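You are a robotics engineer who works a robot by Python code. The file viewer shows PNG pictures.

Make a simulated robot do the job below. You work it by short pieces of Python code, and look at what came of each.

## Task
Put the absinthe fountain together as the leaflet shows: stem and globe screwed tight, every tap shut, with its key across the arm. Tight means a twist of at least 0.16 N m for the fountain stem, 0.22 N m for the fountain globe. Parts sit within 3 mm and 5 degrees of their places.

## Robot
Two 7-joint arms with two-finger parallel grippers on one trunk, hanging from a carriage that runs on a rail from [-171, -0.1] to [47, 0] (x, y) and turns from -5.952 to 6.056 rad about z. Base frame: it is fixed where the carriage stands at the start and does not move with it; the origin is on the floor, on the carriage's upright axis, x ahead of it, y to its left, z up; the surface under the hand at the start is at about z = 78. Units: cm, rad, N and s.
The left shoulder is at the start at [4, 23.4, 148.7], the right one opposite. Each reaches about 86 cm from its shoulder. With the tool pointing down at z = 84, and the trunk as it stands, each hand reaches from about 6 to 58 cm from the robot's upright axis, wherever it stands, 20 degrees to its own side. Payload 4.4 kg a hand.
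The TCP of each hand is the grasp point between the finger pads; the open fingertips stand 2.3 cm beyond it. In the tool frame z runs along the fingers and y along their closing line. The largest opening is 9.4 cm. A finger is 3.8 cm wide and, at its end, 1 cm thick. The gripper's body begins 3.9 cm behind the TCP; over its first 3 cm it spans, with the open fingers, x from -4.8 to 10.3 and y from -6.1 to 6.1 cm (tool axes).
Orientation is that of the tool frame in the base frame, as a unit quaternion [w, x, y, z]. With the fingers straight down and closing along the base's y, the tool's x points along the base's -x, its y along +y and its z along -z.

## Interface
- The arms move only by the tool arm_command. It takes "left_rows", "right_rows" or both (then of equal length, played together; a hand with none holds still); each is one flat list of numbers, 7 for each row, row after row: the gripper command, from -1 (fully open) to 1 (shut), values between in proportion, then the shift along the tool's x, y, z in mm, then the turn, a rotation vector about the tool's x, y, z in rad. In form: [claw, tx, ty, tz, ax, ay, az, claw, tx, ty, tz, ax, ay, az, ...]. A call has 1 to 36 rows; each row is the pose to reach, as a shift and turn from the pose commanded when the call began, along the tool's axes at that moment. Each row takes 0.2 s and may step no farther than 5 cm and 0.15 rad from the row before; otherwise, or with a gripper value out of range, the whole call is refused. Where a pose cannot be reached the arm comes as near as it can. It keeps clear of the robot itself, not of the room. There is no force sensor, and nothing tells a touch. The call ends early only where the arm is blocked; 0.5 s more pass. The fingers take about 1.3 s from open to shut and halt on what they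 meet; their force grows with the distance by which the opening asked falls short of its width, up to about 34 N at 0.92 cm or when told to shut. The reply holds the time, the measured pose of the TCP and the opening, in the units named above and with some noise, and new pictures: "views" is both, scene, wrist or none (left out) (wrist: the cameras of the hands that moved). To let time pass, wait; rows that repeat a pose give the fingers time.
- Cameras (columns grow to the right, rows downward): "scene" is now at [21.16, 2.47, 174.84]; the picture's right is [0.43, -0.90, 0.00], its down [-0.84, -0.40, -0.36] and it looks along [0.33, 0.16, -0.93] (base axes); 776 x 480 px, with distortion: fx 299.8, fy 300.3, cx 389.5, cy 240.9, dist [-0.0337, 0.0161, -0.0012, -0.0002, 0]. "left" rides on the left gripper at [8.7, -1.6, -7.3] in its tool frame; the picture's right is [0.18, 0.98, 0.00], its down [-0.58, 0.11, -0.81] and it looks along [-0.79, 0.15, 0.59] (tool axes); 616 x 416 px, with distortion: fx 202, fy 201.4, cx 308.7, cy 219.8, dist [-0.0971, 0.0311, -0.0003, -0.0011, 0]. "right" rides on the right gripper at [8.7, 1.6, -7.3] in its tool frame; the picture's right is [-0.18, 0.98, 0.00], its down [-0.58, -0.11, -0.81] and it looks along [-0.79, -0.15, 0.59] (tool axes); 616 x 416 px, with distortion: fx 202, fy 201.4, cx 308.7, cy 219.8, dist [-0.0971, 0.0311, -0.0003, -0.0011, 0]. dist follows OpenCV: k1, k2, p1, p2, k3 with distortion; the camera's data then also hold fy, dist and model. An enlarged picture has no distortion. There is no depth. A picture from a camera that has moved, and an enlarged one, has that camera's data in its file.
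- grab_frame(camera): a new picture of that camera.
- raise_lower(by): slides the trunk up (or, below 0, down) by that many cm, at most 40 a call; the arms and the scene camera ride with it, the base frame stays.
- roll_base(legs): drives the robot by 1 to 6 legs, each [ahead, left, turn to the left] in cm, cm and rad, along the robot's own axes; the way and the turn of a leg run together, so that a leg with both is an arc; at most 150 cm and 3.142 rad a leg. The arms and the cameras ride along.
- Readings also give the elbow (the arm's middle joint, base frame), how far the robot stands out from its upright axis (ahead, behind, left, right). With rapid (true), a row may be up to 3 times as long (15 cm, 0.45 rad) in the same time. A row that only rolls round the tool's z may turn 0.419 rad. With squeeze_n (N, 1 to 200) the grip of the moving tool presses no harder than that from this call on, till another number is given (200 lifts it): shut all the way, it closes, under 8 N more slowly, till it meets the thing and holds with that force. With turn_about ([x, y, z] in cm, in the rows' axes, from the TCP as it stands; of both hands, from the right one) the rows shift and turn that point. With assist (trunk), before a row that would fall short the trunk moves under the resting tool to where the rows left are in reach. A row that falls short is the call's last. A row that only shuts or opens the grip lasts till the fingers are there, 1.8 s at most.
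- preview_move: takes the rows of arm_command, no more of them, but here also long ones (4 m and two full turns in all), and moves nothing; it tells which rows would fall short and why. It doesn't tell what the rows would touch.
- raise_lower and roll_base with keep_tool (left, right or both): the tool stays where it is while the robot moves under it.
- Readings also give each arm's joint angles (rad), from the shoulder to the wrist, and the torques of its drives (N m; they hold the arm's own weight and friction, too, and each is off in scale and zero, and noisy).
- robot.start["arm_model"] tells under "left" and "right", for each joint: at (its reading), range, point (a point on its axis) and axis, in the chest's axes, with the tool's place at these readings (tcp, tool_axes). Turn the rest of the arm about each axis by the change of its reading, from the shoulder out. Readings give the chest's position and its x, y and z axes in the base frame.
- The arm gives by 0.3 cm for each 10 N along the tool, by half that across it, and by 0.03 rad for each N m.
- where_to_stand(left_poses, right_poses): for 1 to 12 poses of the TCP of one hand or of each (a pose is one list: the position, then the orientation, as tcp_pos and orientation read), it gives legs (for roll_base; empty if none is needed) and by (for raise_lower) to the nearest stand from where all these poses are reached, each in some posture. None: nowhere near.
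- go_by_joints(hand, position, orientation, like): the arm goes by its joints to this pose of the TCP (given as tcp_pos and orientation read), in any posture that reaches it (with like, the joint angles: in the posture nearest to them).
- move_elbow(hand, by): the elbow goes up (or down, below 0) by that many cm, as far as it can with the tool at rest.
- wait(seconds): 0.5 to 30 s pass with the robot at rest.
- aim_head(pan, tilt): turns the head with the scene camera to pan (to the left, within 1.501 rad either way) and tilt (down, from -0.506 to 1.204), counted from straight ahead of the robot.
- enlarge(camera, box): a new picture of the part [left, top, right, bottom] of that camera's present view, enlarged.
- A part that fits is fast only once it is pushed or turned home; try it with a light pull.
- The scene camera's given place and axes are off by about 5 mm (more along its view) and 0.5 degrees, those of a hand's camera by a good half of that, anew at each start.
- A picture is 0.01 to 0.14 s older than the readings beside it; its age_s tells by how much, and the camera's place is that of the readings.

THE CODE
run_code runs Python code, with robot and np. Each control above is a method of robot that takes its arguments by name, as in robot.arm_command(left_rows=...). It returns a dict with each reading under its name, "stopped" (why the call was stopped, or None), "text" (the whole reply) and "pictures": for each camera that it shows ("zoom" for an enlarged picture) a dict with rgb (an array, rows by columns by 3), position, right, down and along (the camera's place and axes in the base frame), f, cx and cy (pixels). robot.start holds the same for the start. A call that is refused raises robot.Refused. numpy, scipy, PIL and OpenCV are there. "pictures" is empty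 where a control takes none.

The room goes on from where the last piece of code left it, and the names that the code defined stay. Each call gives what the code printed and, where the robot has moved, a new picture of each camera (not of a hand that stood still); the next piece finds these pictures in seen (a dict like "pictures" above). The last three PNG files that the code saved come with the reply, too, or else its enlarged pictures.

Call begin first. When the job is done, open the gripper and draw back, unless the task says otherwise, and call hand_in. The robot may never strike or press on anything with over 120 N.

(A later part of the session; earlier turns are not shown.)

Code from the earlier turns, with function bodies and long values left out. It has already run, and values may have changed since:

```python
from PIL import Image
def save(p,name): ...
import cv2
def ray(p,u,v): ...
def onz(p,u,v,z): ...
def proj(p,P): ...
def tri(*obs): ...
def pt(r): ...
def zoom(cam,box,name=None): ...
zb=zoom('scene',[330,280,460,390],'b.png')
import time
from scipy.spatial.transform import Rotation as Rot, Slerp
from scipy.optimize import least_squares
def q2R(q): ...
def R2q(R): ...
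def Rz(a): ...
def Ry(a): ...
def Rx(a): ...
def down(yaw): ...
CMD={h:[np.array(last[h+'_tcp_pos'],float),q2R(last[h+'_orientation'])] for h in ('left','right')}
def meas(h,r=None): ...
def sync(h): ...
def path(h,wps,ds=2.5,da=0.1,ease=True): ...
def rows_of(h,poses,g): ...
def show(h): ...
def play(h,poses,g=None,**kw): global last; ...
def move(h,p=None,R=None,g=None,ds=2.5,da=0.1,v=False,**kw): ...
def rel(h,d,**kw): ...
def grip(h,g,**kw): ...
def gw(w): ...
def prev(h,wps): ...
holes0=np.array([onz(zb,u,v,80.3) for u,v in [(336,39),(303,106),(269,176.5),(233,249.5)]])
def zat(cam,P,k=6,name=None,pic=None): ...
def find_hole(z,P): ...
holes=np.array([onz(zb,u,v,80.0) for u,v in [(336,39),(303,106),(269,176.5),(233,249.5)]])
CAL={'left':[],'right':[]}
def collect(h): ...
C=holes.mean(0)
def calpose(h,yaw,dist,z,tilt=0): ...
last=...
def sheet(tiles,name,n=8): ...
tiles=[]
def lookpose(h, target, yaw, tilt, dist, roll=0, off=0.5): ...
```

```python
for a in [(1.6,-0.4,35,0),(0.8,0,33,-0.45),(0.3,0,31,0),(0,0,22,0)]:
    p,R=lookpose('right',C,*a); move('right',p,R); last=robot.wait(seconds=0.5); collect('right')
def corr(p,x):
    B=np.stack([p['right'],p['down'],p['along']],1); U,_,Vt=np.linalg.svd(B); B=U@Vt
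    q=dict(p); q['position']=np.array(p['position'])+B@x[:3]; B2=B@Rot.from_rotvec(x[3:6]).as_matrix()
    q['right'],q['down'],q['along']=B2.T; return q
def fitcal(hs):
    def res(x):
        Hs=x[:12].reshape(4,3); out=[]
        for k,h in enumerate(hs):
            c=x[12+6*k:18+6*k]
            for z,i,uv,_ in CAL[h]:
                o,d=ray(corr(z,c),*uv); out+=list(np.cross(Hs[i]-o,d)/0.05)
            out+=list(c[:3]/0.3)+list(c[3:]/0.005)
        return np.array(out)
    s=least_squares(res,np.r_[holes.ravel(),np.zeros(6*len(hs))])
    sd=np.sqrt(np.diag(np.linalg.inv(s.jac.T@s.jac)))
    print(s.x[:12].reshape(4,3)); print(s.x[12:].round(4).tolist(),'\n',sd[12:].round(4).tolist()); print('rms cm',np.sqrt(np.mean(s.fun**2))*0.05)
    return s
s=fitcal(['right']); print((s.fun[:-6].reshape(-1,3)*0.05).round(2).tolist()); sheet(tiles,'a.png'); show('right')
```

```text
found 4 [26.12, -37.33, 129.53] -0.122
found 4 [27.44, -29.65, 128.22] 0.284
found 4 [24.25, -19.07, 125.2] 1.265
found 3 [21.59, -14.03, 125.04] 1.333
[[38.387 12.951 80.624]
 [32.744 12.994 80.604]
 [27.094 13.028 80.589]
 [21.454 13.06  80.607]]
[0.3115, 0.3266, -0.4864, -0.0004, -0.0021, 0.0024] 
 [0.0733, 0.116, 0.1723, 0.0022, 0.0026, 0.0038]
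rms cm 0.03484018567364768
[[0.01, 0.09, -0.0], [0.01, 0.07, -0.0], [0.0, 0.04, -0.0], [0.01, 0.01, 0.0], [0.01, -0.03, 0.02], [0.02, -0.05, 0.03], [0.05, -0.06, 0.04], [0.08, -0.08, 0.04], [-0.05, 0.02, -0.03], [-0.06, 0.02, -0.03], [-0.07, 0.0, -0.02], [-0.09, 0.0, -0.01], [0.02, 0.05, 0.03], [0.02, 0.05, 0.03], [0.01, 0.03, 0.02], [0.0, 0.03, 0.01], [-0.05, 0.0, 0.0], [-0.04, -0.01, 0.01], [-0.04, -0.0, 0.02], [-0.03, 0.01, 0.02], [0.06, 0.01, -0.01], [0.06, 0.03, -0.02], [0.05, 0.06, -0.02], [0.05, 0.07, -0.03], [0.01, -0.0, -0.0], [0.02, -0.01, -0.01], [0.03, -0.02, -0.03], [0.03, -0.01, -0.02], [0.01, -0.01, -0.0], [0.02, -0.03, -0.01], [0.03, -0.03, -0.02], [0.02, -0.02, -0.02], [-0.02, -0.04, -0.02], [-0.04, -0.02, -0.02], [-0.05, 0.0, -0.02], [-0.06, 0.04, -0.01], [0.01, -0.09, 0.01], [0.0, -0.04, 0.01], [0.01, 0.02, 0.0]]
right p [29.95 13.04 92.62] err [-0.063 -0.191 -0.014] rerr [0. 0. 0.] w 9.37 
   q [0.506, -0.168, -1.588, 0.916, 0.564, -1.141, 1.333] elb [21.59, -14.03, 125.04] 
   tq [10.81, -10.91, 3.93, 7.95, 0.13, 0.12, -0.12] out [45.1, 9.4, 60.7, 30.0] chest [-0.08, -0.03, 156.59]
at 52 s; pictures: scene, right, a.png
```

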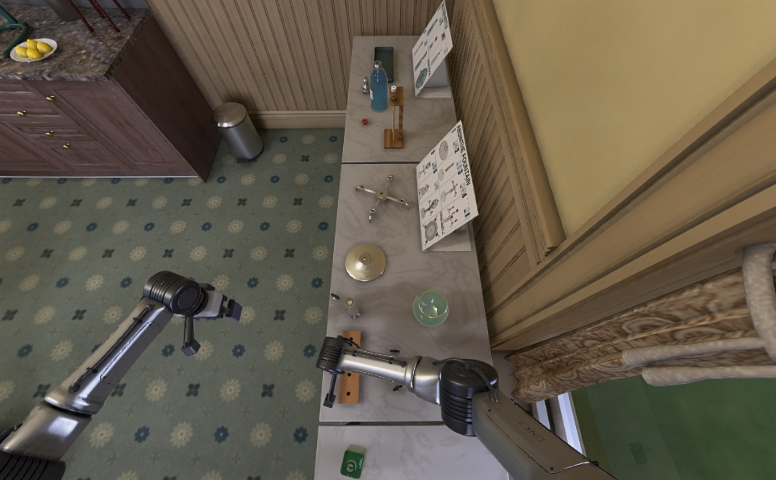

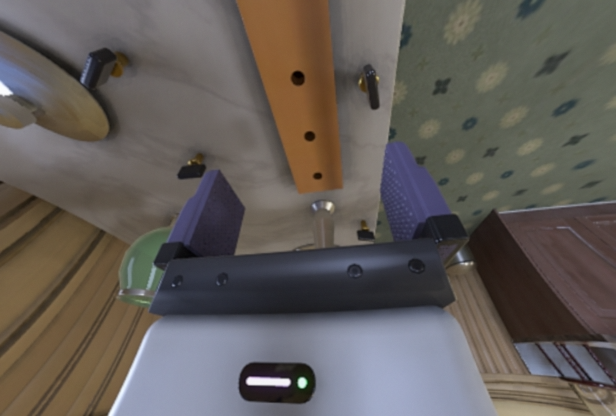

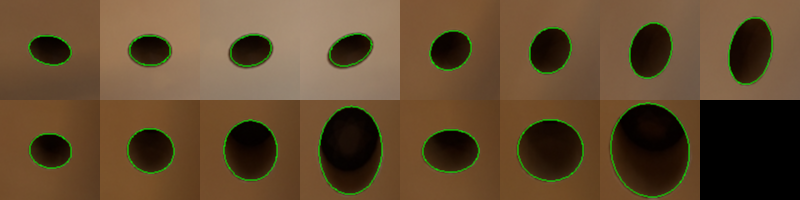

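```python
XC={'right':s.x[12:18].copy(),'left':np.zeros(6)}
holes=s.x[:12].reshape(4,3)
FZ={}
for w,n in ((9.4,'a.png'),(4.5,'b.png'),(0,'c.png')):
    grip('right',gw(w)); last=robot.wait(seconds=0.5)
    box={9.4:[160,110,460,312],4.5:[215,120,395,242],0:[250,130,370,211]}[w]
    z=zoom('right',box,n); FZ[w]=(z,meas('right'),last['right_gripper_width']); print(last['right_gripper_width'])
```

```text
9.37
4.51
0.0
at 57 s; pictures: scene, right, a.png, b.png, c.png
```

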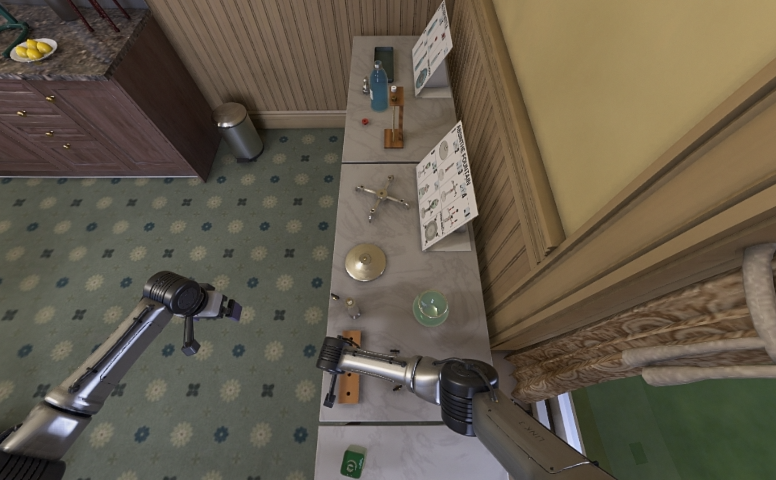

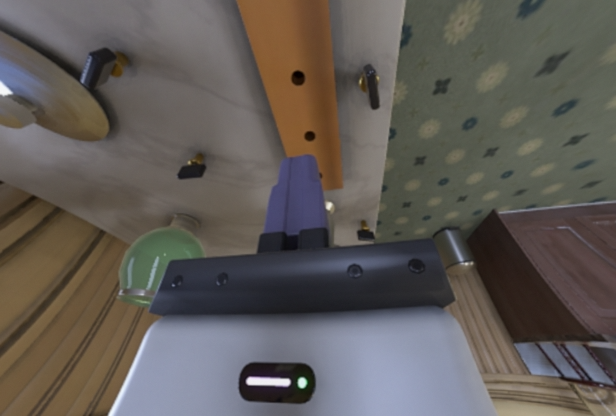

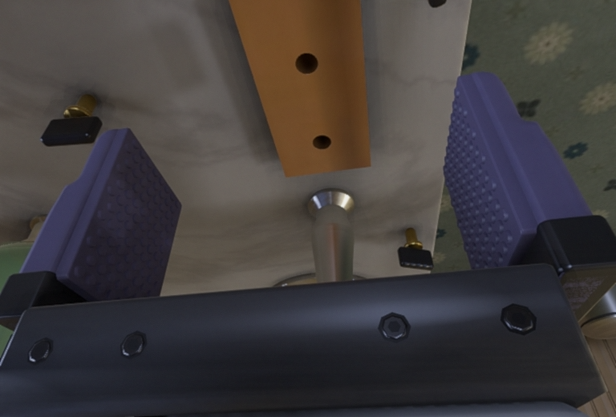

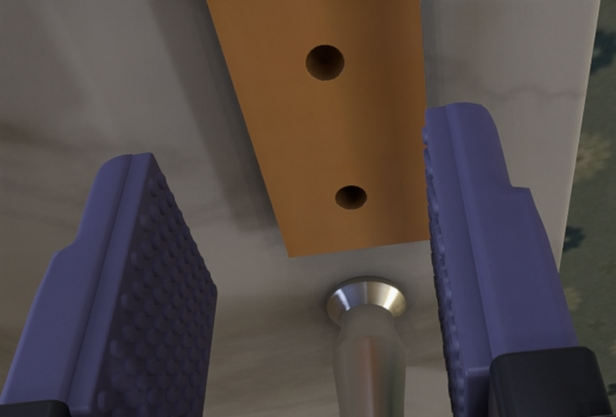

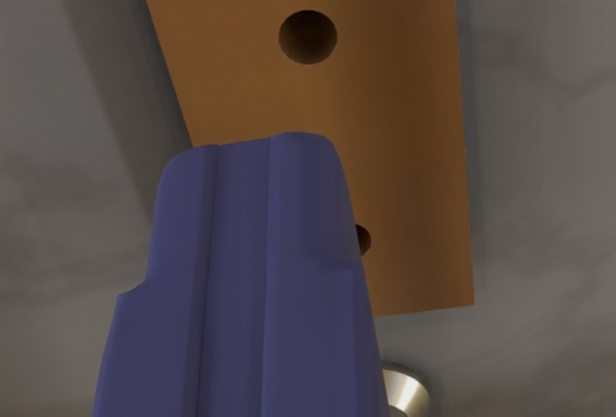

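```python
def totool(z,pose,x):
    q=corr(z,x); p,R=pose
    q['position']=R.T@(q['position']-p)
    for k in ('right','down','along'): q[k]=R.T@q[k]
    return q
def fingerfit(obs,x):
    L=[]
    for (z,pose,w),sg,u,v in obs:
        q=totool(z,pose,x); q['position']=q['position']-np.array([0,sg*w/2,0]); L.append((q,u,v))
    return tri(*L)
obsR=[(FZ[9.4],-1,129,128),(FZ[9.4],1,459,77),(FZ[4.5],-1,152,152),(FZ[4.5],1,427,109),(FZ[0],0,244,140)]
for x in (np.zeros(6),XC['right']):
    print(fingerfit(obsR,x))
    print(' far corner',fingerfit([(FZ[9.4],-1,181,207),(FZ[4.5],-1,217,290)],x))
```

```text
(array([ 2.265, -0.079,  1.878]), [0.01, 0.04, 0.02, 0.04, 0.03])
 far corner (array([-1.303, -0.091,  1.815]), [0.06, 0.06])
(array([2.406, 0.249, 1.323]), [0.02, 0.05, 0.03, 0.04, 0.03])
 far corner (array([-1.152,  0.227,  1.261]), [0.06, 0.06])
at 57 s; pictures: none, as the robot has not moved
```

```python
seenp=set()
for z,i,uv,pose in CAL['right']:
    key=tuple(z['position'])
    if key in seenp: continue
    seenp.add(key); q=totool(z,pose,np.zeros(6)); print(pose[0],q['position'],q['along'],q['right'],z['f'],z['age_s'])
for w in FZ:
    q=totool(FZ[w][0],FZ[w][1],np.zeros(6)); print(w,FZ[w][1][0],q['position'],q['along'],FZ[w][0]['f'],FZ[w][0]['cx'],FZ[w][0]['cy'])
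```

```text
[ 23.46  14.29 101.8 ] [ 8.84  1.69 -7.23] [-0.792 -0.149  0.592] [-0.184  0.983  0.   ] 1164.3 0.03
[ 26.43  18.88 102.  ] [ 8.877  1.797 -7.13 ] [-0.793 -0.151  0.59 ] [-0.186  0.983  0.002] 1128.6 0.046
[ 24.64   8.79 101.88] [ 8.769  1.689 -7.321] [-0.792 -0.15   0.593] [-0.185  0.983  0.001] 1170.9 0.035
[ 29.3    5.98 101.98] [ 8.733  1.787 -7.265] [-0.792 -0.15   0.592] [-0.186  0.983  0.   ] 1122.5 0.036
[ 34.06   8.27 102.08] [ 8.793  1.666 -7.285] [-0.792 -0.147  0.592] [-0.183  0.983 -0.001] 1065.2 0.027
[ 35.42  12.06 102.89] [ 8.667  1.662 -7.441] [-0.792 -0.147  0.592] [-0.182  0.983  0.001] 1057.9 0.018
[ 29.6   -1.91 100.21] [ 8.735  1.49  -7.297] [-0.793 -0.149  0.591] [-0.184  0.983  0.   ] 1091.2 0.046
[ 33.37   3.27 100.72] [ 8.834  1.716 -7.238] [-0.793 -0.15   0.591] [-0.185  0.983  0.   ] 1166.5 0.038
[ 26.02  12.65 100.73] [ 8.758  1.594 -7.37 ] [-0.792 -0.152  0.592] [-0.186  0.982  0.003] 1175.2 0.045
[29.95 13.04 92.62] [ 8.7   1.72 -7.23] [-0.793 -0.15   0.591] [-0.185  0.983  0.001] 1182.4 0.018
9.4 [29.96 13.02 92.62] [ 8.7   1.73 -7.23] [-0.793 -0.15   0.591] 388.0 304.1 226.8
4.5 [29.96 13.02 92.62] [ 8.686  1.716 -7.241] [-0.792 -0.149  0.593] 663.7 320.3 342.2
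0 [29.96 13.02 92.62] [ 8.686  1.716 -7.241] [-0.792 -0.149  0.592] 1006.9 300.5 461.3
at 57 s; pictures: none, as the robot has not moved
```

```python
def fitcal2(h,fobs,far,usef=True):
    keys=[]; 
    for z,i,uv,pose in CAL[h]:
        if tuple(z['position']) not in keys: keys.append(tuple(z['position']))
    n=len(keys)
    def res(x):
        Hs=x[:12].reshape(4,3); c=x[12:18]; Pn=x[18:21]; Pf=x[21:24]; V=x[24:].reshape(n,6); out=[]
        for z,i,uv,_ in CAL[h]:
            o,d=ray(corr(z,c+V[keys.index(tuple(z['position']))]),*uv); out+=list(np.cross(Hs[i]-o,d)/0.015)
        out+=list((V/np.array([.05,.05,.05,.001,.001,.001])).ravel())
        out+=list(c[:3]/np.array([.3,.3,.6]))+list(c[3:]/0.005)
        for P,ob in ((Pn,fobs),(Pf,far)):
            for (z,pose,w),sg,u,v in ob:
                q=totool(z,pose,np.zeros(6)); q['position']=np.array([8.75,1.65 if h=='right' else -1.65,-7.3]); o,d=ray(corr(q,c),u,v)
                out+=list(np.cross(P+[0,sg*w/2,0]-o,d)/0.04)
        if usef: out+=[Pn[1]/0.04,(Pn[0]+Pf[0])/2/0.08,(Pn[2]-2.25)/0.08]
        return np.array(out)
    s=least_squares(res,np.r_[holes.ravel(),np.zeros(6),1.8,0,2.3,-1.8,0,2.3,np.zeros(6*n)])
    sd=np.sqrt(np.diag(np.linalg.inv(s.jac.T@s.jac)))
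    print(s.x[:12].reshape(4,3)); print(s.x[12:18].round(4).tolist(),'\n',sd[12:18].round(4).tolist(),s.x[18:24]); print('chi2',2*s.cost); print(s.x[24:].reshape(n,6))
    return s
farR=[(FZ[9.4],-1,181,207),(FZ[4.5],-1,217,290)]
s1=fitcal2('right',obsR,farR,False); s2=fitcal2('right',obsR,farR,True)
```

```text
[[38.243 12.985 80.603]
 [32.713 12.996 80.593]
 [27.181 13.    80.579]
 [21.649 13.006 80.581]]
[0.2928, 0.1257, 0.1386, 0.0029, 0.0004, -0.0022] 
 [0.0776, 0.1318, 0.1739, 0.0021, 0.0029, 0.0024] [ 2.112  0.105  1.815 -1.404  0.127  1.705]
chi2 49.36933585529682
[[-0.001  0.089 -0.064 -0.001  0.     0.   ]
 [-0.045  0.05  -0.03  -0.     0.    -0.001]
 [ 0.03   0.054  0.017 -0.001  0.     0.   ]
 [-0.043  0.012 -0.011 -0.    -0.001  0.   ]
 [-0.016  0.006  0.02  -0.    -0.    -0.   ]
 [ 0.052 -0.078  0.03   0.001  0.     0.   ]
 [ 0.007 -0.035  0.006  0.     0.    -0.   ]
 [-0.005 -0.024 -0.018  0.    -0.    -0.   ]
 [ 0.035 -0.03   0.06   0.    -0.     0.001]
 [-0.006 -0.043 -0.007  0.     0.    -0.   ]]
[[38.16  12.991 80.538]
 [32.689 12.996 80.533]
 [27.218 12.994 80.524]
 [21.745 12.995 80.528]]
[0.2277, -0.0605, 0.4882, 0.0035, 0.0021, -0.0017] 
 [0.0541, 0.0741, 0.0865, 0.002, 0.0025, 0.0024] [ 1.932  0.021  2.211 -1.826 -0.08   2.308]
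chi2 56.2798843995568
[[ 0.002  0.095 -0.051 -0.001  0.     0.   ]
 [-0.042  0.054 -0.013 -0.     0.    -0.001]
 [ 0.031  0.06   0.022 -0.001  0.     0.   ]
 [-0.042  0.016 -0.004 -0.    -0.001  0.   ]
 [-0.011  0.003  0.022 -0.    -0.    -0.   ]
 [ 0.059 -0.086  0.022  0.001  0.     0.001]
 [ 0.004 -0.055  0.004  0.001  0.     0.   ]
 [-0.019 -0.028 -0.019  0.    -0.    -0.   ]
 [ 0.041 -0.032  0.047  0.     0.     0.001]
 [ 0.012 -0.032 -0.057  0.     0.     0.   ]]
at 57 s; pictures: none, as the robot has not moved
```

```python
XC['right']=s2.x[12:18].copy(); holes=s2.x[:12].reshape(4,3); C=holes.mean(0)
move('right',(30,12,104),g=-1); move('right',(36,-16,108),down(0.0),v=True)
tiles=[]
for yaw,dist,z in [(0,7,102),(0.8,7,102),(-0.8,7,102),(-1.6,7,102),(-2.4,6,102)]:
    p,R=calpose('left',yaw,dist,z); move('left',p,R); last=robot.wait(seconds=0.5); collect('left')
for a in [(-0.8,0,31,0),(0,0,22,0)]:
    p,R=lookpose('left',C,*a); move('left',p,R); last=robot.wait(seconds=0.5); collect('left')
FL={}
for w,n in ((9.4,'a.png'),(4.5,'b.png'),(0,'c.png')):
    grip('left',gw(w)); last=robot.wait(seconds=0.5)
    box={9.4:[156,110,456,312],4.5:[221,120,401,242],0:[246,130,366,211]}[w]
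    z=zoom('left',box,n); FL[w]=(z,meas('left'),last['left_gripper_width']); print(last['left_gripper_width'])
show('left')
```

```text
STOPPED stopped in row 11 (right hand): the arm was blocked; the commanded pose is now the measured one
time: 61.1
left_tcp_pos: [40.1, 44.24, 109.76]
left_orientation: [0.0, 0.0, 1.0, 0.002]
left_gripper_width: 9.39
left_joint angles: [0.113, 0.927, -0.442, 1.67, 0.894, -1.393, 0.347]
left_joint torques: [9.16, 13.54, 7.64, 4.36, -0.01, -0.04, -0.02]
left_elbow: [9.42, 52.47, 133.66]
right_tcp_pos: [34.27, -7.74, 106.75]
right_orientation: [0.001, 0.0, 1.0, 0.002]
right_gripper_width: 9.36
right_joint angles: [0.665, 0.497, -1.487, 1.826, 0.709, -1.428, 1.358]
right_joint torques: [12.29, 2.83, 6.99, 7.48, 0.01, 0.23, -0.18]
right_elbow: [25.34, -38.59, 129.98]
right joints allow a turn about the tool's z of: [2.618, -5.061]
trunk travel left (down, up): [-70.4, 6.6]
robot x, y, heading: [0.34, 0.19, -0.002]
stands out: [45.1, 9.4, 60.7, 44.9]
chest position: [-0.08, 0.07, 156.72]
chest axes: [[1.0, 0.0, -0.0001], [0.0, 1.0, 0.0008], [0.0001, -0.0008, 1.0]]
head pan, tilt: [0.0, 1.098]
stopped in row 11 (right hand): the arm was blocked; the commanded pose is now the measured one
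Traceback (most recent call last):
  File "code17", line 2, in <module>
    move('right',(30,12,104),g=-1); move('right',(36,-16,108),down(0.0),v=True)
                                    ~~~~^^^^^^^^^^^^^^^^^^^^^^^^^^^^^^^^^^^^^^^
  File "code8", line 43, in move
    play(h,path(h,[(p,R)],ds,da),g,**kw)
    ~~~~^^^^^^^^^^^^^^^^^^^^^^^^^^^^^^^^
  File "code8", line 40, in play
    print('STOPPED',last['stopped']); print(last['text']); sync(h); raise RuntimeError('stopped')
                                                                    ^^^^^^^^^^^^^^^^^^^^^^^^^^^^^
RuntimeError: stopped
at 61 s; pictures: scene, right
```

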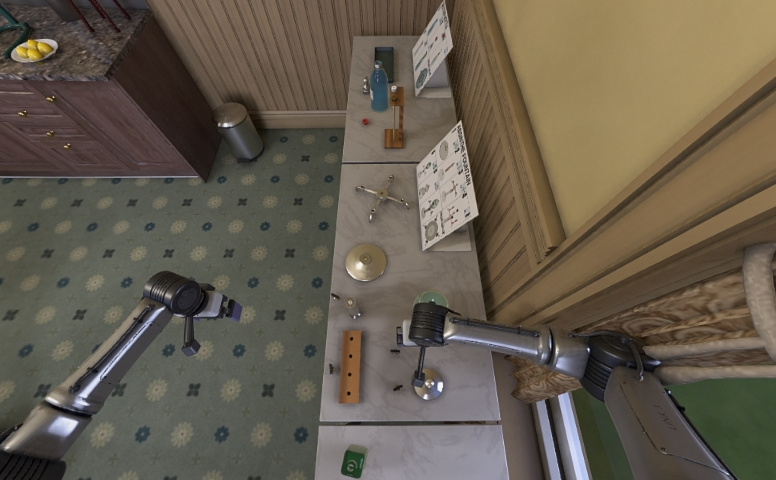

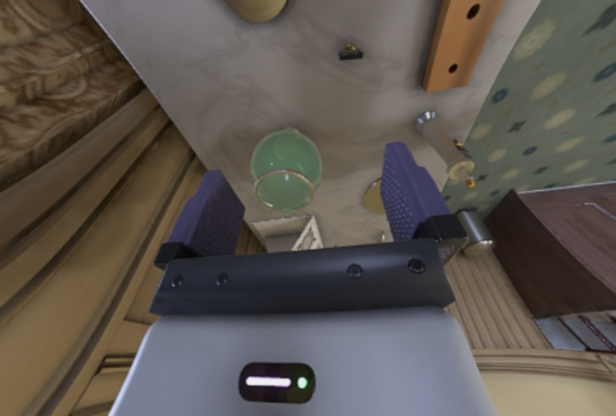

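```python
move('right',(35,2,107),ds=1.5,v=True)
AM=robot.start['arm_model']
def fk(h,q):
    m=AM[h]; T=np.eye(4); pts=[];axs=[]
    for i in range(7):
        a=np.array(m['axis'][i]); a/=np.linalg.norm(a); p=np.array(m['point'][i])
        pts.append(T[:3,:3]@p+T[:3,3]); axs.append(T[:3,:3]@a)
        Rr=Rot.from_rotvec(a*(q[i]-m['at'][i])).as_matrix(); M=np.eye(4); M[:3,:3]=Rr; M[:3,3]=p-Rr@p; T=T@M
    return T[:3,:3]@np.array(m['tcp'])+T[:3,3], T[:3,:3]@np.array(m['tool_axes']).T, np.array(pts),np.array(axs)
def chest(r=None):
    r=r or last; return np.array(r['chest position']),np.array(r['chest axes']).T
p,R,pts,axs=fk('right',last['right_joint angles']); c,Rc=chest(); print(c+Rc@p, c+(Rc@pts.T).T)
def worst_elbow(p,R,c=None,Rc=None):
    if c is None: c,Rc=chest()
    S=c+Rc@np.array([4,-23.43,0]); Wr=p-R[:,2]*16.2; L=np.linalg.norm(Wr-S); u=(Wr-S)/L
    a,b=37.6,32.7; t=(a*a-b*b+L*L)/(2*L); rr=np.sqrt(max(a*a-t*t,0))
    return (S+u*t)[1]-rr*np.sqrt(1-u[1]**2)
print(np.linalg.norm(pts[3]-pts[1]),np.linalg.norm(pts[5]-pts[3]),worst_elbow(*CMD['right']))
last=robot.move_elbow(hand='right',by=-5); show('right')
```

```text
right p [ 35.02   2.16 107.05] err [0.02 0.16 0.05] rerr [-0.002 -0.    -0.   ] w 9.36 
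   q [0.684, 0.244, -1.491, 1.649, 0.7, -1.492, 1.405] elb [27.67, -29.56, 127.85] 
   tq [14.21, -4.04, 6.5, 7.49, 0.11, 0.15, -0.19] out [45.1, 9.4, 60.7, 35.5] chest [-0.07, 0.02, 156.76]
[ 34.964   2.071 107.086] [[  3.93  -16.12  156.759]
 [  3.93  -23.41  156.758]
 [ 10.823 -26.127 148.313]
 [ 27.569 -29.44  128.168]
 [ 31.254 -19.712 124.99 ]
 [ 34.915   2.054 123.286]
 [ 34.93    2.061 117.786]]
37.58345772800474 32.7058003709501 -29.60680804054437
right p [ 35.21   1.97 107.15] err [ 0.21 -0.03  0.15] rerr [-0.002 -0.    -0.   ] w 9.36 
   q [0.447, 0.19, -1.183, 1.653, 0.483, -1.646, 1.18] elb [21.17, -27.71, 123.55] 
   tq [12.46, -5.25, 4.68, 8.49, -0.02, 0.26, -0.07] out [45.1, 9.4, 60.7, 34.6] chest [0.0, -0.04, 156.6]
at 64 s; pictures: scene, right
```

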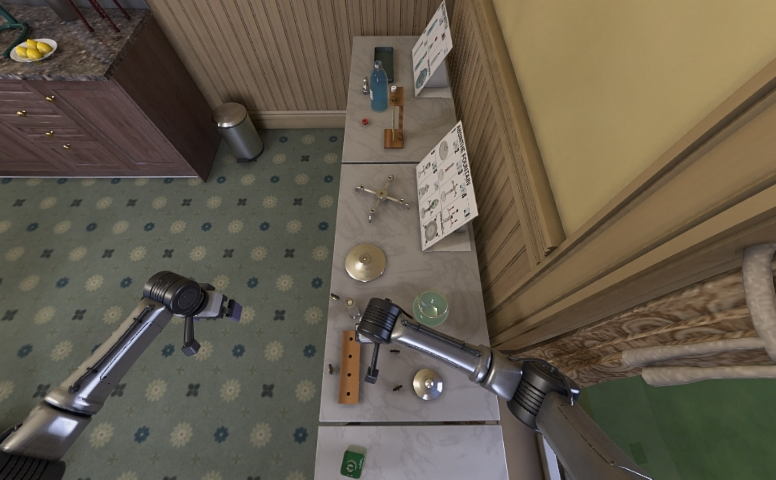

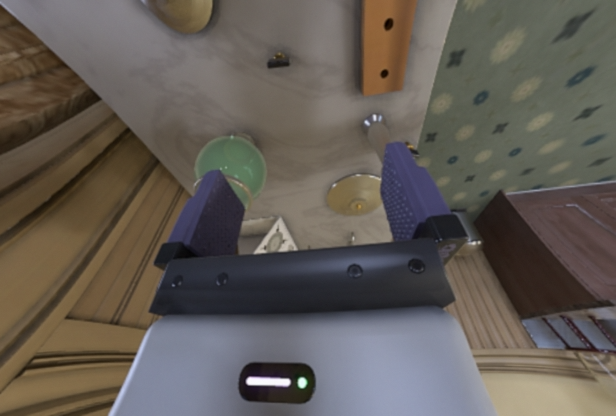

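```python
_play=play
def play(h,poses,g=None,ymin=-35.0,**kw):
    if h=='right':
        w=min(worst_elbow(*P) for P in poses)
        if w<ymin: raise RuntimeError('elbow guard %.1f'%w)
    return _play(h,poses,g,**kw)
move('right',(58,-7,110),v=True)
tiles=[]
for yaw,dist,z in [(0,7,102),(0.8,7,102),(-0.8,7,102),(-1.6,7,102),(-2.4,6,102)]:
    p,R=calpose('left',yaw,dist,z); move('left',p,R); last=robot.wait(seconds=0.5); collect('left')
for a in [(-0.8,0,31,0),(0,0,22,0)]:
    p,R=lookpose('left',C,*a); move('left',p,R); last=robot.wait(seconds=0.5); collect('left')
FL={}
for w,n in ((9.4,'a.png'),(4.5,'b.png'),(0,'c.png')):
    grip('left',gw(w)); last=robot.wait(seconds=0.5)
    box={9.4:[156,110,456,312],4.5:[221,120,401,242],0:[246,130,366,211]}[w]
    z=zoom('left',box,n); FL[w]=(z,meas('left'),last['left_gripper_width']); print(last['left_gripper_width'])
show('left')
```

```text
right p [ 58.09  -6.96 110.1 ] err [0.09 0.04 0.1 ] rerr [-0.002 -0.    -0.   ] w 9.36 
   q [0.789, 0.138, -0.979, 1.031, 0.703, -1.478, 0.689] elb [31.46, -25.82, 131.5] 
   tq [20.87, -2.77, 5.47, 7.43, -0.02, 0.1, -0.08] out [63.4, 9.4, 60.7, 34.5] chest [-0.02, -0.03, 156.6]
found 4 [2.68, 36.81, 121.68] 0.902
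found 4 [-0.22, 27.03, 119.52] 1.456
found 4 [7.44, 44.35, 125.41] 0.257
found 4 [13.94, 46.81, 129.13] -0.49
found 4 [19.92, 44.81, 130.5] -1.234
found 4 [8.65, 42.2, 124.33] 0.225
found 3 [7.17, 33.74, 120.28] 0.77
9.39
4.52
0.05
left p [29.57 12.85 93.12] err [ 0.052 -0.008 -0.045] rerr [-0.004  0.     0.002] w 0.05 
   q [0.023, 0.337, -0.812, 1.531, 0.258, -1.306, 0.77] elb [7.17, 33.74, 120.28] 
   tq [5.8, 1.25, 3.04, 6.48, -0.01, -0.04, -0.02] out [63.4, 9.4, 41.9, 34.5] chest [0.03, 0.03, 156.73]
at 96 s; pictures: scene, right, left, a.png, b.png, c.png
```

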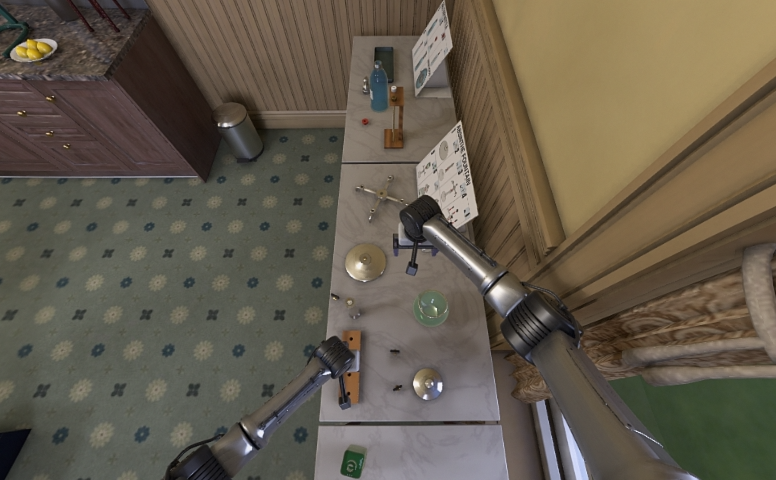

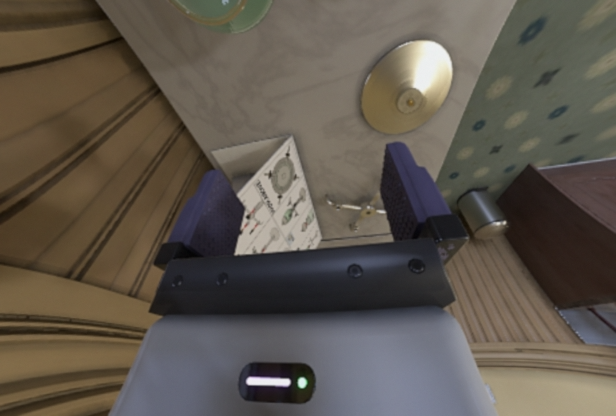

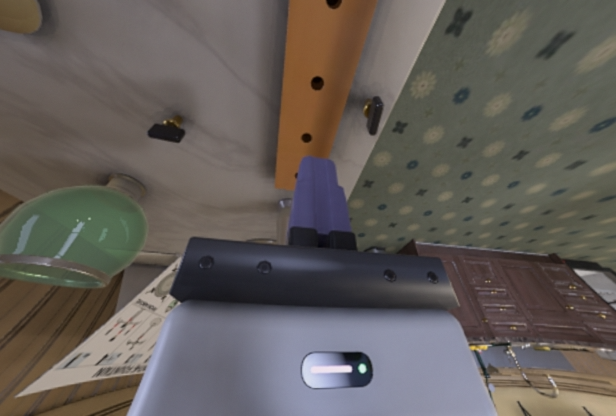

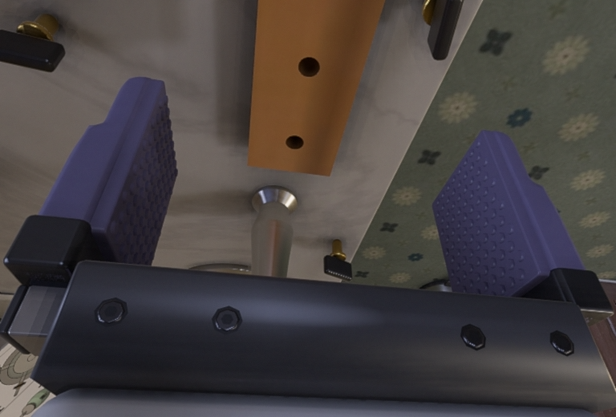

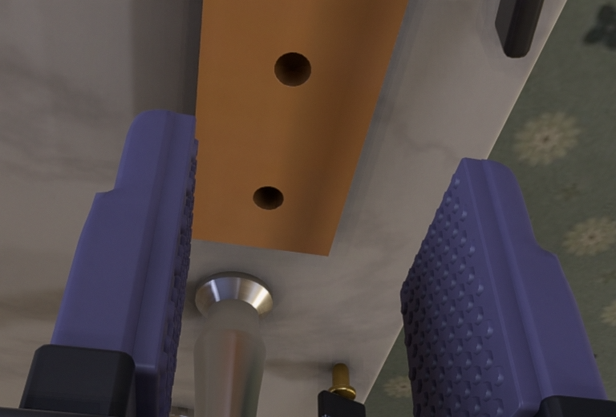

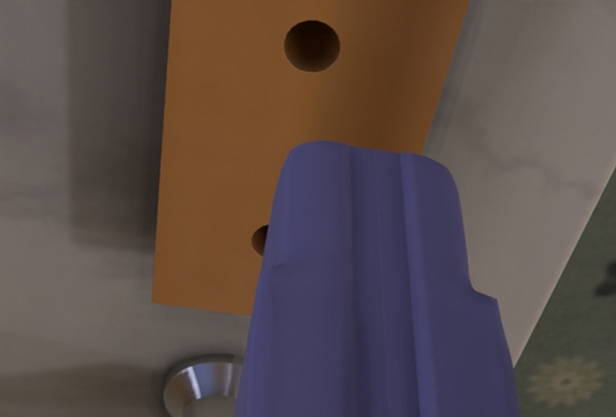

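```python
obsL=[(FL[9.4],-1,164,81),(FL[9.4],1,482,130),(FL[4.5],-1,194,116),(FL[4.5],1,463,157),(FL[0],0,377,149)]
farL=[(FL[9.4],1,433,207),(FL[4.5],1,402,292)]
s3=fitcal2('left',obsL,farL,True)
XC['left']=s3.x[12:18].copy(); XC['scene']=np.zeros(6)
def cz(cam,box,name=None): return corr(zoom(cam,box,name),XC[cam])
def cgrab(cam): return corr(robot.grab_frame(camera=cam)['pictures'][cam],XC[cam])
def czat(cam,P,k=6,name=None): return corr(zat(cam,P,k,name,pic=cgrab(cam)),XC[cam])
zr1=czat('right',(67,9.4,80),4,'a.png')
zl1=czat('left',(47,-12.5,84),2.2,'b.png')
```

```text
[[38.167 13.038 80.499]
 [32.712 13.016 80.502]
 [27.246 12.991 80.504]
 [21.78  12.964 80.502]]
[-0.2416, -0.0032, 0.1802, 0.0076, -0.0004, 0.0017] 
 [0.057, 0.0926, 0.0945, 0.0025, 0.0027, 0.0028] [ 1.915 -0.013  2.249 -1.919  0.151  2.42 ]
chi2 42.32459343069951
[[-0.005 -0.034  0.029  0.     0.    -0.   ]
 [-0.013  0.042 -0.021 -0.001 -0.    -0.   ]
 [ 0.028  0.039  0.068 -0.001  0.001 -0.   ]
 [ 0.07   0.084 -0.073 -0.001  0.001  0.001]
 [-0.053 -0.011  0.03   0.    -0.001 -0.   ]
 [-0.048 -0.074 -0.031  0.001 -0.001 -0.   ]
 [-0.006 -0.047 -0.004  0.001  0.    -0.   ]]
at 96 s; pictures: a.png, b.png
```

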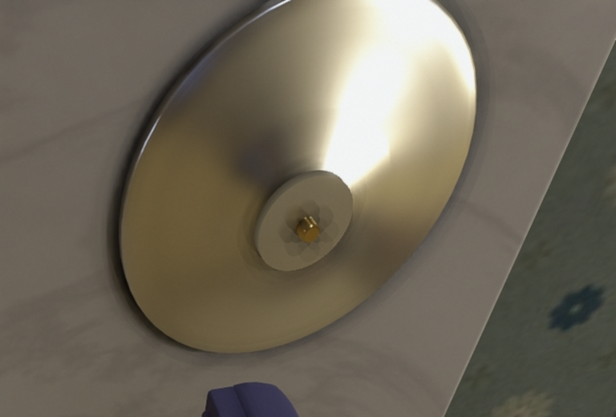

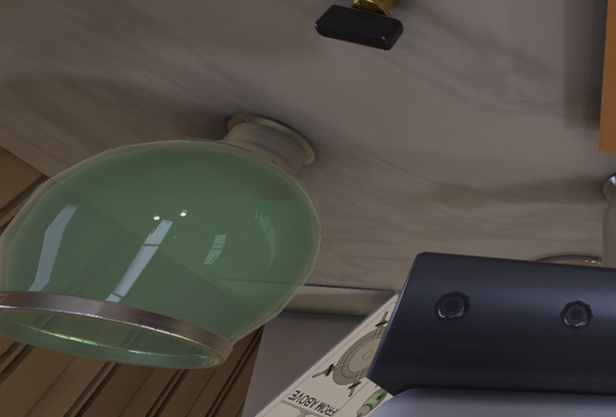

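```python
move('left',(29,14,104),g=-1)
move('left',(32,36,104),down(-0.8))
p,R=lookpose('left',(47.6,12.5,86),-np.pi/2-0.18,-0.95,27); print(p,R[:,2])
prev('left',[(p,R)])
```

```text
[49.839 27.769 93.942] [-0.146 -0.8   -0.582]
left hand would fall short: row 1 (row 1: the arm is stretched; short by 2.8 cm and 0.157 rad; the last pose is in reach with the trunk moved by -15.0 cm; with assist the robot looks for a place from which the rows are in reach)
at 101 s; pictures: scene, left
```

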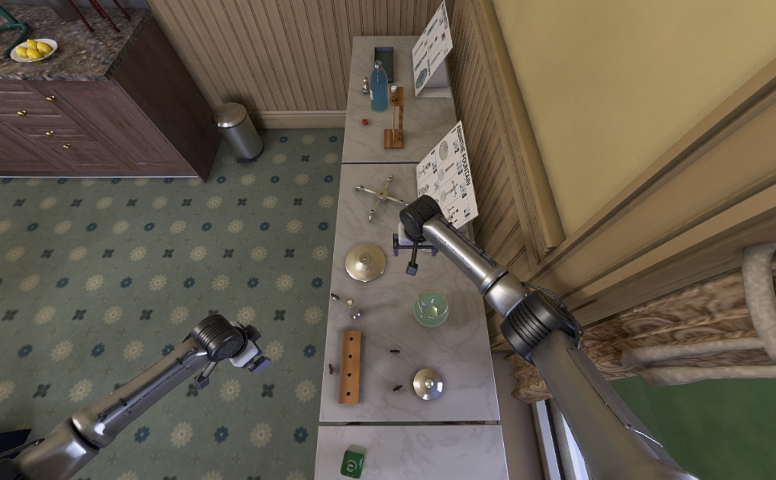

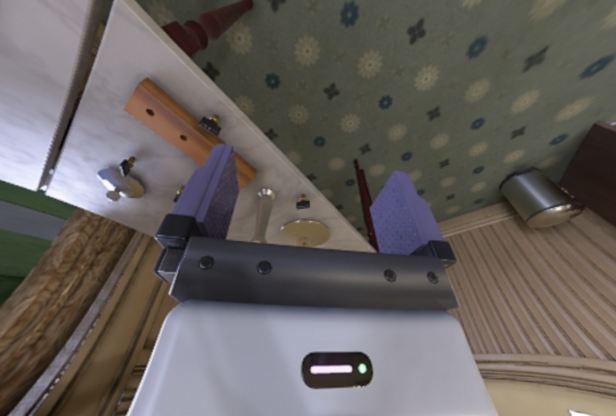

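```python
move('right',(56,0,112))
last=robot.raise_lower(by=-6,keep_tool='both'); show('right')
last=robot.roll_base(legs=[[25,0,0]]); print(last['text']); sync('left'); sync('right')
p,R=lookpose('left',(47.6,12.5,86),-np.pi/2-0.18,-0.95,27)
prev('left',[((50,36,102),R),(p,R)])
```

```text
right p [ 56.08  -0.01 112.03] err [ 0.08 -0.01  0.03] rerr [-0.002 -0.002 -0.   ] w 9.36 
   q [0.846, 0.075, -0.998, 1.211, 0.719, -1.676, 0.867] elb [33.3, -23.48, 127.28] 
   tq [20.55, -4.65, 6.15, 7.18, 0.04, 0.19, -0.09] out [61.4, 9.4, 63.4, 31.8] chest [-0.01, 0.1, 150.71]
time: 106.2
left_tcp_pos: [57.13, 36.31, 103.77]
left_orientation: [0.001, 0.386, 0.923, -0.002]
left_gripper_width: 9.39
left_joint angles: [0.077, 1.061, -0.716, 1.991, 0.829, -1.295, -0.061]
left_joint torques: [6.77, 13.02, 6.99, 4.47, 0.01, -0.03, -0.02]
left_elbow: [32.7, 55.32, 130.72]
right_tcp_pos: [81.16, 0.48, 111.99]
right_orientation: [0.001, -0.003, 1.0, 0.002]
right_gripper_width: 9.36
right_joint angles: [0.846, 0.075, -0.998, 1.21, 0.719, -1.674, 0.867]
right_joint torques: [20.89, -4.43, 6.43, 7.45, 0.07, 0.19, -0.13]
right_elbow: [58.54, -23.5, 127.13]
trunk travel left (down, up): [-64.4, 12.6]
robot x, y, heading: [25.09, 0.13, 0.005]
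stands out: [61.4, 9.4, 63.4, 31.8]
chest position: [25.23, 0.15, 150.65]
chest axes: [[1.0, 0.0066, 0.0001], [-0.0066, 1.0, 0.0001], [-0.0001, -0.0001, 1.0]]
head pan, tilt: [0.0, 1.098]
every row is in reach
at 106 s; pictures: scene, right, left
```

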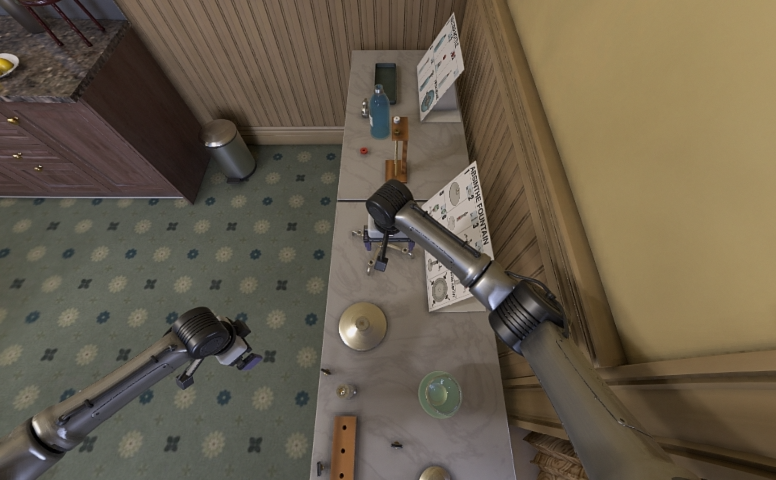

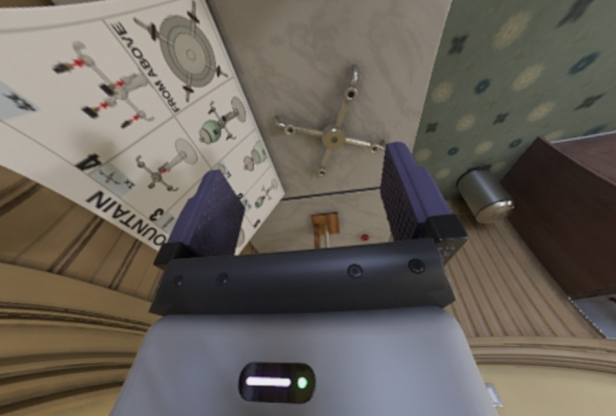

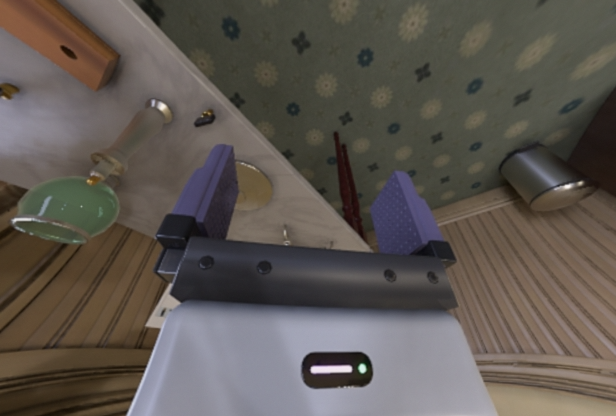

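```python
zx1=czat('right',(96,3.4,80),3.6,'c.png')
move('left',(50,36,102),R); move('left',p,R,v=True); last=robot.wait(seconds=0.5)
zs1=czat('left',(47.6,12.5,86),2,'a.png')
zk1=czat('left',(53.2,19.5,79.7),5,'b.png')
```

```text
left p [49.91 27.62 93.89] err [ 0.071 -0.149 -0.052] rerr [-0.004 -0.004 -0.001] w 9.39 
   q [-0.079, 0.85, -0.707, 1.506, 1.868, -1.007, -1.99] elb [29.26, 50.26, 124.26] 
   tq [4.73, 11.5, 5.23, 4.55, 0.55, -0.26, 0.02] out [61.4, 9.4, 58.4, 31.8] chest [25.28, 0.14, 150.64]
at 112 s; pictures: scene, left, c.png, a.png, b.png
```

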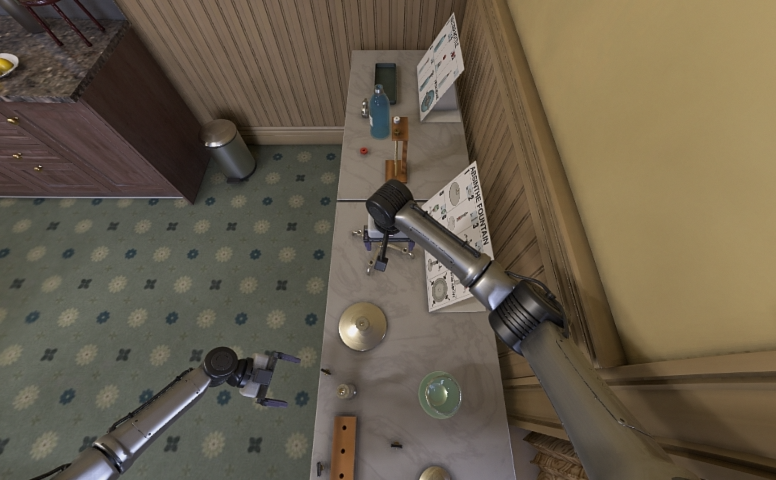

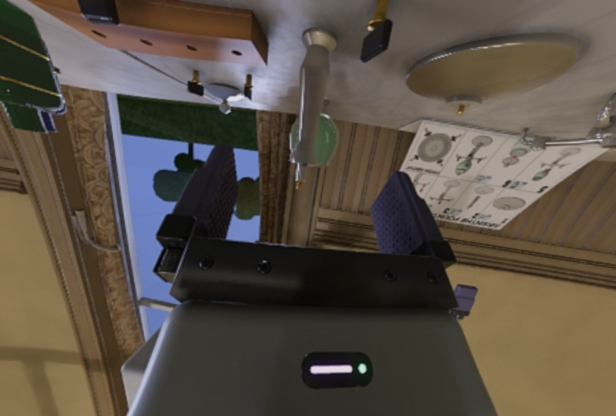

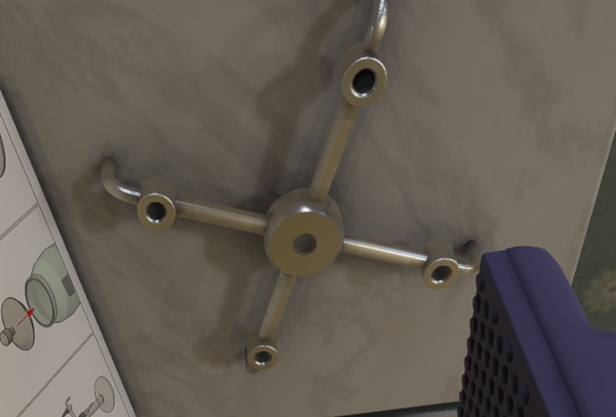

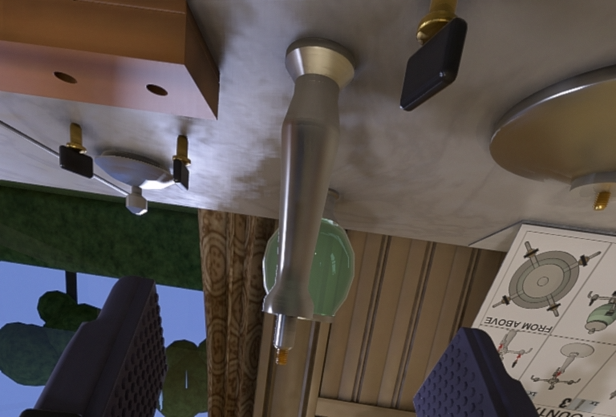

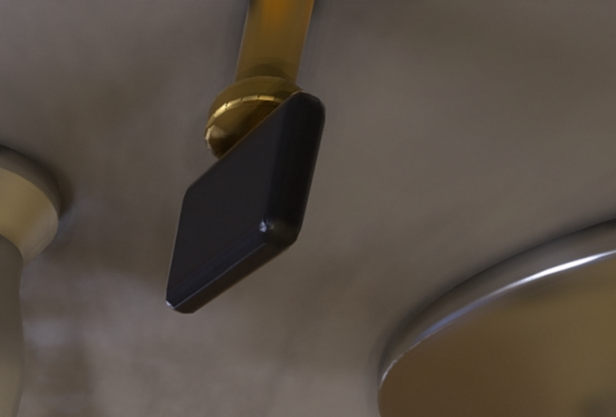

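```python
from PIL import ImageDraw
def projn(p,P):
    P=P-p['position']; zc=P@p['along']; x=(P@p['right'])/zc; y=(P@p['down'])/zc
    if p.get('dist') is not None:
        k1,k2,p1,p2,k3=p['dist']; r2=x*x+y*y; f=1+k1*r2+k2*r2*r2+k3*r2**3
        x,y=x*f+2*p1*x*y+p2*(r2+2*x*x),y*f+p1*(r2+2*y*y)+2*p2*x*y
    return x*p['f']+p['cx'],y*p.get('fy',p['f'])+p['cy']
def capture(cam,pts,kmax=6,maxt=9):
    pic=cgrab(cam); u,v=projn(pic,pts); Hh,Ww=pic['rgb'].shape[:2]
    l,r,t,b=[float(a) for a in (np.clip(u.min()-2,0,Ww),np.clip(u.max()+2,0,Ww),np.clip(v.min()-2,0,Hh),np.clip(v.max()+2,0,Hh))]
    k=kmax
    while True:
        w,hh=Ww/k,Hh/k; nx=max(1,int(np.ceil((r-l)/(w*.92)))); ny=max(1,int(np.ceil((b-t)/(hh*.92))))
        if nx*ny<=maxt: break
        k*=0.9
    T=[]
    for i in range(nx):
        for j in range(ny):
            cx=l+(r-l)*(i+.5)/nx; cy=t+(b-t)*(j+.5)/ny
            L=np.clip(cx-w/2,0,Ww-w); Tt=np.clip(cy-hh/2,0,Hh-hh)
            T.append(cz(cam,[L,Tt,L+w,Tt+hh]))
    return T
def sample(T,P):
    out=np.zeros(P.shape[:2]+(3,),np.uint8); best=np.zeros(P.shape[:2])
    for z in T:
        u,v=projn(z,P); Hh,Ww=z['rgb'].shape[:2]; m=np.minimum(np.minimum(u,Ww-1-u),np.minimum(v,Hh-1-v))
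        w=cv2.remap(z['rgb'],u.astype(np.float32),v.astype(np.float32),cv2.INTER_CUBIC); k=m>best; out[k]=w[k]; best[k]=m[k]
    return out
class V: pass
def plane(src,O,ex,ey,xr,yr,px=None,name=None,gamma=0.7,grid=1.0,marks=(),lab=(0,0)):
    # picture right = ex, picture up = ey
    O=np.array(O,float); ex=np.array(ex,float); ey=np.array(ey,float)
    px=px or min(900/(xr[1]-xr[0]),800/(yr[1]-yr[0]))
    a=np.arange(xr[0],xr[1],1/px); b=np.arange(yr[1],yr[0],-1/px)
    P=O+a[None,:,None]*ex+b[:,None,None]*ey
    T=capture(src,P[::10,::10].reshape(-1,3)) if isinstance(src,str) else src
    raw=sample(T,P); im=(255*(raw/255.)**gamma).astype(np.uint8)
    o=V(); o.T=T; o.raw=raw; o.px=px; o.O=O; o.ex=ex; o.ey=ey; o.xr=xr; o.yr=yr; o.cam=T[0]['position']
    o.at=lambda u,v: O+(xr[0]+u/px)*ex+(yr[1]-v/px)*ey
    def to(Q):
        Q=np.atleast_2d(np.array(Q,float)); n=np.cross(ex,ey); d=Q-o.cam; X=o.cam+d*(((O-o.cam)@n)/(d@n))[:,None]
        return np.stack([((X-O)@ex-xr[0])*px,(yr[1]-(X-O)@ey)*px],1)
    o.to=to
    I=Image.fromarray(im); D=ImageDraw.Draw(I,'RGBA')
    if grid:
        for x in np.arange(np.ceil((xr[0]+lab[0])/grid)*grid,xr[1]+lab[0],grid):
            u=(x-lab[0]-xr[0])*px; D.line([(u,0),(u,I.height)],fill=(0,255,255,45)); D.text((u+2,2),'%g'%round(x,2),fill=(255,255,0,255))
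        for y in np.arange(np.ceil((yr[0]+lab[1])/grid)*grid,yr[1]+lab[1],grid):
            v=(yr[1]-y+lab[1])*px; D.line([(0,v),(I.width,v)],fill=(0,255,255,45)); D.text((2,v+1),'%g'%round(y,2),fill=(255,255,0,255))
    for m in marks:
        uv=to(m)
        if len(uv)==1: u,v=uv[0]; D.line([(u-6,v),(u+6,v)],fill=(255,0,0,255)); D.line([(u,v-6),(u,v+6)],fill=(255,0,0,255))
        else:
            for u,v in uv: D.ellipse([u-.8,v-.8,u+.8,v+.8],fill=(255,0,0,255))
    o.img=I
    if name: I.save(name)
    return o
def campos(src): return cgrab(src)['position'] if isinstance(src,str) else src[0]['position']
def side(src,xy,w,zr,name=None,**kw):
    d=np.array([xy[0],xy[1],0.])-campos(src); d[2]=0; d/=np.linalg.norm(d); ex=np.array([d[1],-d[0],0])
    o=plane(src,[xy[0],xy[1],0],ex,[0,0,1],(-w,w),zr,name=name,**kw); print('side: cam',o.cam,'ex',ex,'px',round(o.px,2)); return o
def top(src,P,w,name=None,**kw):
    o=plane(src,P,[1,0,0],[0,1,0],(-w,w),(-w,w),name=name,lab=(P[0],P[1]),**kw); print('top: cam',o.cam,'px',round(o.px,2)); return o
def circ(c,r,n=48):
    t=np.linspace(0,2*np.pi,n,endpoint=False); return np.array(c,float)+r*np.stack([np.cos(t),np.sin(t),0*t],1)
def vtri(*obs):
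    A=np.zeros((3,3));b=np.zeros(3);L=[]
    for o,u,v in obs:
        d=o.at(u,v)-o.cam; d/=np.linalg.norm(d); M=np.eye(3)-np.outer(d,d);A+=M;b+=M@o.cam;L.append((o.cam,M))
    X=np.linalg.solve(A,b)
    return X,[round(float(np.linalg.norm(M@(X-o))),2) for o,M in L]
t0=time.time()
vs1=side('left',(47.5,12.5),4,(77,96),'a.png',px=50)
vk1=side('left',(53.2,19.5),2.5,(77,83),'b.png')
vf1=side('left',(67,9.4),9,(76,85),'c.png')
print(time.time()-t0)
```

```text
side: cam [49.846 38.596 91.057] ex [-0.996  0.09   0.   ] px 50
side: cam [49.846 38.596 91.057] ex [-0.985 -0.173  0.   ] px 133.33
side: cam [49.846 38.596 91.057] ex [-0.862 -0.507  0.   ] px 50.0
18.680596828460693
at 112 s; pictures: a.png, b.png, c.png
```

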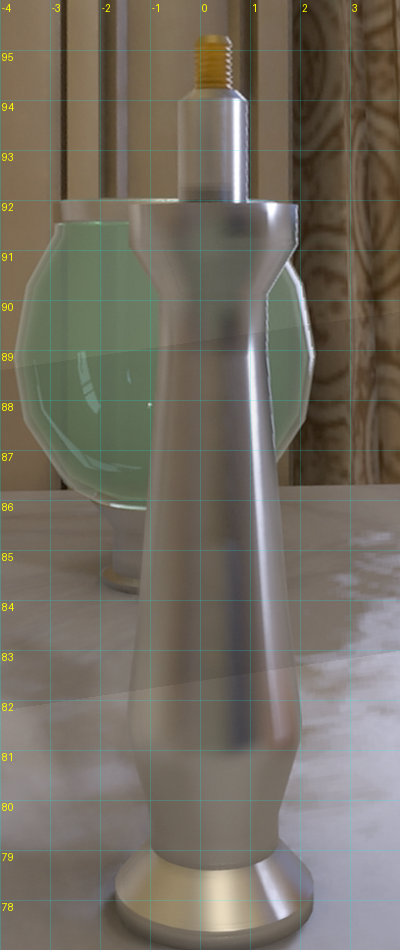

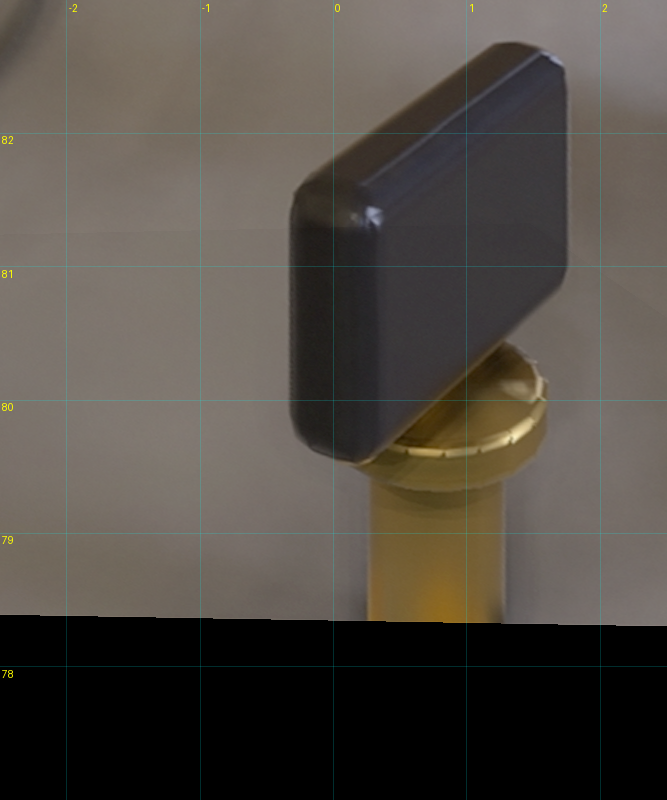

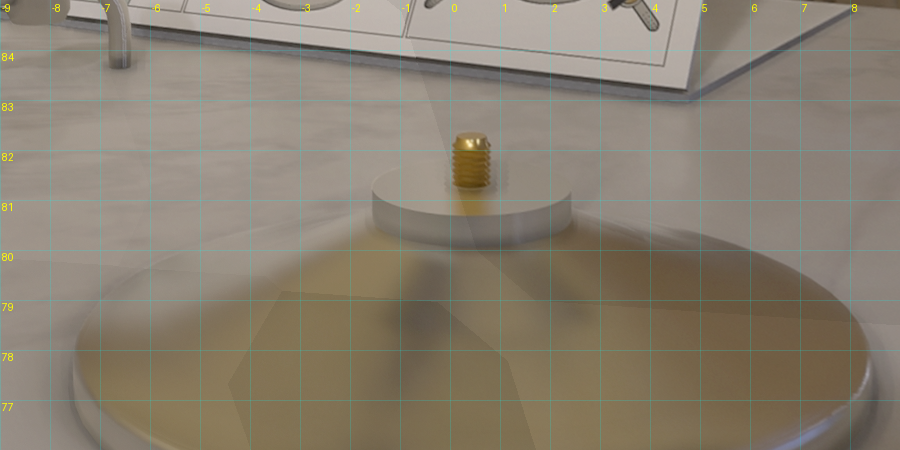

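```python
p,R=lookpose('left',(58,11,84),-np.pi/2-0.18-0.35,-0.85,30); print(p)
prev('left',[(p,R)])
move('left',p,R,v=True); last=robot.wait(seconds=0.5)
vs2=side('left',(47.25,12.5),4,(77,96),'a.png',px=50)
vk2=side('left',(52.5,19.5),2.5,(77,83),'b.png')
vf2=side('left',(66.6,9.3),3,(79,84),'c.png')
```

```text
[66.143 26.415 94.3  ]
every row is in reach
left p [66.17 26.53 94.4 ] err [0.027 0.115 0.1  ] rerr [-0.    -0.003 -0.004] w 9.39 
   q [0.461, 0.588, -0.88, 1.016, 1.677, -1.415, -2.105] elb [45.06, 42.49, 122.43] 
   tq [12.92, 8.25, 5.75, 3.88, 0.63, -0.32, -0.01] out [61.4, 9.4, 50.2, 31.8] chest [25.28, 0.14, 150.68]
side: cam [70.084 36.871 92.807] ex [-0.73   0.684  0.   ] px 50
side: cam [70.084 36.871 92.807] ex [-0.703  0.711  0.   ] px 133.33
side: cam [70.084 36.871 92.807] ex [-0.992  0.125  0.   ] px 150.0
at 115 s; pictures: scene, left, a.png, b.png, c.png
```

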